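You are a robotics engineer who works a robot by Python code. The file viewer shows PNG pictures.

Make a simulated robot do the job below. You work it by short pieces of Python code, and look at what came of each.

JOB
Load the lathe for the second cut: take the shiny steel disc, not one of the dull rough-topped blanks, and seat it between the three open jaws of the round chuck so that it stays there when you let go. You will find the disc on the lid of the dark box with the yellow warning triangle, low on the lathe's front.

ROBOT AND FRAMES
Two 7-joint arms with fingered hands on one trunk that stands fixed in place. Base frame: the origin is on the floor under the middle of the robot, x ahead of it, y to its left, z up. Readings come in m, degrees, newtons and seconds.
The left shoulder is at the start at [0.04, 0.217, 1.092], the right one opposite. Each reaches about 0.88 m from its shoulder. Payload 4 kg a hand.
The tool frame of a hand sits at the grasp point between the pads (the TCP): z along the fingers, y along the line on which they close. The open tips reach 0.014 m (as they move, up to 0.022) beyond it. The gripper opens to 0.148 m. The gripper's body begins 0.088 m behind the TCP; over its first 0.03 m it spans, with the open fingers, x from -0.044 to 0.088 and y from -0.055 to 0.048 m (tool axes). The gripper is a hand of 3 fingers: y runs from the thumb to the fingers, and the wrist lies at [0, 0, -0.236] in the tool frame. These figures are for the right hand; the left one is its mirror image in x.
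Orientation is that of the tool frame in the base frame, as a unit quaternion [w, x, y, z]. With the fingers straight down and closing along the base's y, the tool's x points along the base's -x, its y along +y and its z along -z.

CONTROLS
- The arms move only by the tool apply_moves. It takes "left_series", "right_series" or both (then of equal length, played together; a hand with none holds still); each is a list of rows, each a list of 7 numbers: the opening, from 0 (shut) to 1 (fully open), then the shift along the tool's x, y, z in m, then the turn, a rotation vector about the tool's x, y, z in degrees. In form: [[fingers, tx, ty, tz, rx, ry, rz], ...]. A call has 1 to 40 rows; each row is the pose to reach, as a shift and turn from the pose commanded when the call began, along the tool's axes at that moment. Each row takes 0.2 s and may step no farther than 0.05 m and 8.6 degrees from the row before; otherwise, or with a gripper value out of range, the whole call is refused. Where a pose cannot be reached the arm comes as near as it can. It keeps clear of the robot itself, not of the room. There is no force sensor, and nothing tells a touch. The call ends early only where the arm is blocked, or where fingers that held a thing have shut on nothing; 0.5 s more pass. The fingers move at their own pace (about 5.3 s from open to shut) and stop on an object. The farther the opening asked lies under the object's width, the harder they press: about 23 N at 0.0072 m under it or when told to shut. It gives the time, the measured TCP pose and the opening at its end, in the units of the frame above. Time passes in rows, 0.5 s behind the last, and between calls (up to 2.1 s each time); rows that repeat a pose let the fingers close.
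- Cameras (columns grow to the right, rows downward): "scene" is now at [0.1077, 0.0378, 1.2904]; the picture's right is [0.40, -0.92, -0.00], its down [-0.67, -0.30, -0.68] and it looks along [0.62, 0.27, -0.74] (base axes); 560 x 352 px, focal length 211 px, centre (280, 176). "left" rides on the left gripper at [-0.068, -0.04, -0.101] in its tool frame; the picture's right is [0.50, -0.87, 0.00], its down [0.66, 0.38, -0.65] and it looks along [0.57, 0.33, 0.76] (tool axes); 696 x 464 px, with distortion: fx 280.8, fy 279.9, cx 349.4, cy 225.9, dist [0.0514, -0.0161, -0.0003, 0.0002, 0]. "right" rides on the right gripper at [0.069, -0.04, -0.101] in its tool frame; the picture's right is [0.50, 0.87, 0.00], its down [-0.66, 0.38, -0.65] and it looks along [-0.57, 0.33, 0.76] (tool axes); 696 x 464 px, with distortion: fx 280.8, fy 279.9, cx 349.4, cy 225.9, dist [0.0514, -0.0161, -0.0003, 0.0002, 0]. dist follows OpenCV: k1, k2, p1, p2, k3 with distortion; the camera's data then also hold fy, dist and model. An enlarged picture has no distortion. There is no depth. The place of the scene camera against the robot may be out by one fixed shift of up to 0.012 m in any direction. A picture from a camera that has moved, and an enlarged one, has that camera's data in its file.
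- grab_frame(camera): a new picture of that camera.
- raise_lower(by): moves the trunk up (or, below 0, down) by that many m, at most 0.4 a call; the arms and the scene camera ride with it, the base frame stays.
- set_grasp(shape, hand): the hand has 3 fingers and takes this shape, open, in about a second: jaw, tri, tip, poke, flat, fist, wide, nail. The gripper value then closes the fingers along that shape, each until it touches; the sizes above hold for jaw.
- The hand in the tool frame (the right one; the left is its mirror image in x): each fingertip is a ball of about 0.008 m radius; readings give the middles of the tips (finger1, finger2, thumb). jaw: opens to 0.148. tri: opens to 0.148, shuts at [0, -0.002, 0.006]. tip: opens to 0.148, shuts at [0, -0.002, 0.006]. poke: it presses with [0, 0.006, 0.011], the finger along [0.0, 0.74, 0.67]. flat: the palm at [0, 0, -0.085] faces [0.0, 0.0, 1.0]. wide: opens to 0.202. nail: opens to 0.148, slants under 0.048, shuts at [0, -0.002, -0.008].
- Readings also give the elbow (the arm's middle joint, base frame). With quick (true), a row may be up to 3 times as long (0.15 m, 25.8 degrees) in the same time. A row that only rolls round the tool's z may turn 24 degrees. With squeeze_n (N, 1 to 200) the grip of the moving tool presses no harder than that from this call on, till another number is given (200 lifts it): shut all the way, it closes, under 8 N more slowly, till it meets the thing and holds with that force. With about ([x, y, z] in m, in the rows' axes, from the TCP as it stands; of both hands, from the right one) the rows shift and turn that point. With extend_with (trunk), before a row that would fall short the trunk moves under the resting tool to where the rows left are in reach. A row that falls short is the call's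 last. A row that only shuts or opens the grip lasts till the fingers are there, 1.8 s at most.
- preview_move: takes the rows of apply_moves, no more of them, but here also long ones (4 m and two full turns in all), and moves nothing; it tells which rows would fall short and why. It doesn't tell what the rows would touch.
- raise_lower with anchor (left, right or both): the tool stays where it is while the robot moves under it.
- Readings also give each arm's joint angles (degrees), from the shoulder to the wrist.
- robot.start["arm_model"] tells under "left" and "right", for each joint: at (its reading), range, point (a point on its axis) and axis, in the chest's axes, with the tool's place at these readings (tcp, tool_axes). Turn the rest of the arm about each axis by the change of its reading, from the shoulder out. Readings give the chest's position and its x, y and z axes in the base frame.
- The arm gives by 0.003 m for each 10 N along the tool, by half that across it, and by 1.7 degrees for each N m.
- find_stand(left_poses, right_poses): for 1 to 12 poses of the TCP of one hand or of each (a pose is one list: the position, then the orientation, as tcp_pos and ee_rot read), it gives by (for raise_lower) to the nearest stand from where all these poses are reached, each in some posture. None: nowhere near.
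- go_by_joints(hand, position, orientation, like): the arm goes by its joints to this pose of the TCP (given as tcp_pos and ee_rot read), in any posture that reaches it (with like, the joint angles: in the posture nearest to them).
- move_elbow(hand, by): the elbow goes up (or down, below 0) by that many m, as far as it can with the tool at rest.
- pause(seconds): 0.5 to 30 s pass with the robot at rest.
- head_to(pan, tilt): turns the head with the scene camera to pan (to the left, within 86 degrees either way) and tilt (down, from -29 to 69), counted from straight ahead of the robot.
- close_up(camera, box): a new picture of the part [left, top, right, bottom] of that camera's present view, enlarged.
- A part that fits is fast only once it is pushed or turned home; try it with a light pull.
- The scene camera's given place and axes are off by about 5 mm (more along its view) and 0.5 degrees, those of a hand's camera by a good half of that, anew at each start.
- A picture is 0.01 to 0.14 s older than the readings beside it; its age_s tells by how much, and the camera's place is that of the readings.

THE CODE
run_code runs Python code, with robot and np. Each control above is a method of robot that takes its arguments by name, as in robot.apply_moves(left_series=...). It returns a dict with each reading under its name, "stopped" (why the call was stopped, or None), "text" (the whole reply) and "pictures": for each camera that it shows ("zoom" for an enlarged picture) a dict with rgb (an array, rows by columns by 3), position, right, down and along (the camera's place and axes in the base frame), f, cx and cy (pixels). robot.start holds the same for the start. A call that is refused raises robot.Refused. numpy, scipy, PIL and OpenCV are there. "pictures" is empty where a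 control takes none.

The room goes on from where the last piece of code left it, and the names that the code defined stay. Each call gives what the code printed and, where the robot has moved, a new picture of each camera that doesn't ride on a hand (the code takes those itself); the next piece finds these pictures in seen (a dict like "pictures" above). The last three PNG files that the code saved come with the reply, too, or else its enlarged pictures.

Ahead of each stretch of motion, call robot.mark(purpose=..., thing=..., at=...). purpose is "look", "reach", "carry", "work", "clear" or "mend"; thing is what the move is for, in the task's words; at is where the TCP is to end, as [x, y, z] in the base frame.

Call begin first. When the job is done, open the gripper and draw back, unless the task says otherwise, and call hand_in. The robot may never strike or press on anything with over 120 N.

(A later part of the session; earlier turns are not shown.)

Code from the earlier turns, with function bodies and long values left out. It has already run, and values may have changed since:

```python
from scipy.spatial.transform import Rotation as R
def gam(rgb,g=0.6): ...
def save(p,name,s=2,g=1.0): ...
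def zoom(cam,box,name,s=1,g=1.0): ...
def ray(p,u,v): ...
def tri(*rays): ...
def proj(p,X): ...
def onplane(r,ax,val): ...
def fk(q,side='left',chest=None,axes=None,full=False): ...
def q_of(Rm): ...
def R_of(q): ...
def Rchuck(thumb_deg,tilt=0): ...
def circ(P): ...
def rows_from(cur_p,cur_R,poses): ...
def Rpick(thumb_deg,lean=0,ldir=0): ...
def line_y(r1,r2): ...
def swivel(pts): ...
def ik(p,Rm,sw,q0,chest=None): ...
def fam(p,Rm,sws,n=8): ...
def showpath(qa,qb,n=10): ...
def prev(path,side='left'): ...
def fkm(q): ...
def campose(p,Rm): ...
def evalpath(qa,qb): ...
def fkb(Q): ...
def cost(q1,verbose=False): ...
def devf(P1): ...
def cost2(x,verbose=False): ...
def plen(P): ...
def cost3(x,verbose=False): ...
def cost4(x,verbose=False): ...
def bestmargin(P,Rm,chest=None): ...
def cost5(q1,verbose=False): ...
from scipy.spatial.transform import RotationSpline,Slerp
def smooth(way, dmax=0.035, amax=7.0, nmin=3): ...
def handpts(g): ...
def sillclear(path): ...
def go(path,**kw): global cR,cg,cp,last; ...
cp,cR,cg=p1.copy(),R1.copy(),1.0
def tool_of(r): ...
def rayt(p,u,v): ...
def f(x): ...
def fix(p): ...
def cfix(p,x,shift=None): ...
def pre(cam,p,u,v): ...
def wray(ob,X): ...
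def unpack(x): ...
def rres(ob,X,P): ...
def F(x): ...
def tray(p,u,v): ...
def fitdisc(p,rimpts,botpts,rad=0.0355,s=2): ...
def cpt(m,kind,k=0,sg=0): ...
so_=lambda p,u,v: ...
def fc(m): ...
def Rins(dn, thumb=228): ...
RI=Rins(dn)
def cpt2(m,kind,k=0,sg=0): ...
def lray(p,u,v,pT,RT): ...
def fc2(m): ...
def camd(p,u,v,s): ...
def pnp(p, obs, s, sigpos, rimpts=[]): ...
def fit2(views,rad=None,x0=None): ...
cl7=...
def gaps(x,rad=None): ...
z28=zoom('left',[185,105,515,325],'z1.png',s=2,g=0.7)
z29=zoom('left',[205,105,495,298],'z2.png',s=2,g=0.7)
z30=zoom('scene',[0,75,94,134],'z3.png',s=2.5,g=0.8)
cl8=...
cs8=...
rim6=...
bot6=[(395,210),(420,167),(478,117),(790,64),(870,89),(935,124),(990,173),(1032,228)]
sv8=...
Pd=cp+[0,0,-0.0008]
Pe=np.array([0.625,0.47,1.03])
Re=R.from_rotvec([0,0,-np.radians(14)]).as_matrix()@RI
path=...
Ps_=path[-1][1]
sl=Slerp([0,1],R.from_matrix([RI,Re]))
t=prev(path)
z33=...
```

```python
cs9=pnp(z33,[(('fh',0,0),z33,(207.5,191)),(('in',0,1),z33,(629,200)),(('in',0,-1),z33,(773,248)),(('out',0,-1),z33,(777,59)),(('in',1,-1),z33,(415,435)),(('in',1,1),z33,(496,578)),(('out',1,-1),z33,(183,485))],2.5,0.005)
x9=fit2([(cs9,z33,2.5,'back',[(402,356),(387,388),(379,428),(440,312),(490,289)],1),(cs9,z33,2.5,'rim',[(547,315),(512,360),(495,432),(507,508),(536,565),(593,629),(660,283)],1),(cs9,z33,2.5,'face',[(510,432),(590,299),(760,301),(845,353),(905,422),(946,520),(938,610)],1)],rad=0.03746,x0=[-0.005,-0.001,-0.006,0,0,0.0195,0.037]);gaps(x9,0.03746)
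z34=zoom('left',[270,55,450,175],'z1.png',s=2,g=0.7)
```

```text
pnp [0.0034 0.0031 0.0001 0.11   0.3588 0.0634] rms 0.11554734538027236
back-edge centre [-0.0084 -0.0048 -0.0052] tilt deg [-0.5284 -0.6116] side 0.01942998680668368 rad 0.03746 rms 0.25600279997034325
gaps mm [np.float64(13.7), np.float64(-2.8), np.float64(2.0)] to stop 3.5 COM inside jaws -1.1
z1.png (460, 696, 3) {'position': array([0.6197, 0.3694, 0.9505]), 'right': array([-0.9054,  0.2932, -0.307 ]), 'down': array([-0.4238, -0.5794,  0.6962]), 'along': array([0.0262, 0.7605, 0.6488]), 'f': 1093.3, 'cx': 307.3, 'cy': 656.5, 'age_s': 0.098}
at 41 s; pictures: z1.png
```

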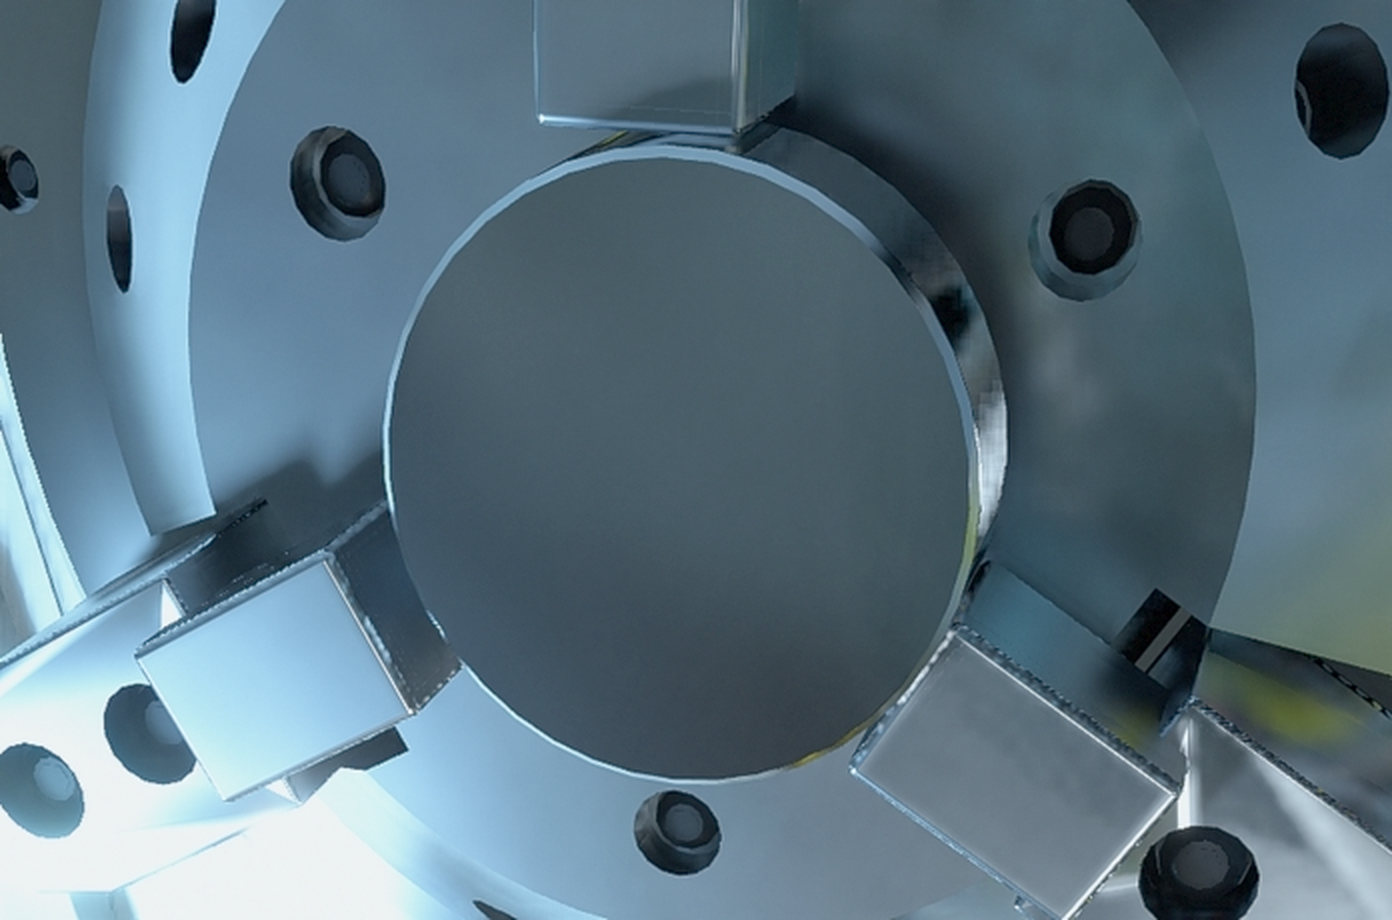

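```python
cl9=pnp(z34,[(('out',0,-1),z34,(135,654)),(('out',0,1),z34,(227,802)),(('in',0,-1),z34,(329,552)),(('in',0,1),z34,(415,714)),(('out',1,1),z34,(1180,793)),(('in',1,1),z34,(955,626)),(('in',1,-1),z34,(850,771)),(('in',2,1),z34,(538,125)),(('in',2,-1),z34,(740,136)),(('fh',2,0),z34,(338,184)),(('fh',1,0),z34,(1085.5,241)),(('fh',0,0),z34,(677.5,832.5))],2,0.005)
x9=fit2([(cs9,z33,2.5,'back',[(402,356),(387,388),(379,428),(440,312),(490,289)],1),(cs9,z33,2.5,'rim',[(547,315),(512,360),(495,432),(507,508),(536,565),(593,629),(660,283)],1),(cs9,z33,2.5,'face',[(510,432),(590,299),(760,301),(845,353),(905,422),(946,520),(938,610)],1),
(cl9,z34,2,'rim',[(383,440),(410,318),(480,215),(580,156),(670,144),(780,169),(880,244),(950,345),(980,470),(968,575),(900,700),(800,766),(695,784),(570,755),(462,665)],1),(cl9,z34,2,'back',[(785,126),(870,168),(950,252),(995,350),(1008,440),(998,520)],1)],x0=[-0.005,-0.001,-0.006,0,0,0.0195,0.037]);gaps(x9)
```

```text
pnp [-0.0019  0.0022 -0.0026  0.1328  0.0281 -0.0296] rms 0.14659660135668728
back-edge centre [-0.0055 -0.0013 -0.0065] tilt deg [-0.3846 -0.4868] side 0.019550424840431218 rad 0.03760285529495405 rms 0.21319351502584405
gaps mm [np.float64(12.7), np.float64(0.1), np.float64(-0.3)] to stop -0.0 COM inside jaws 2.4
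at 41 s; pictures: none, as the robot has not moved
```

Request:
hand_in()

```text
Handed in.
```

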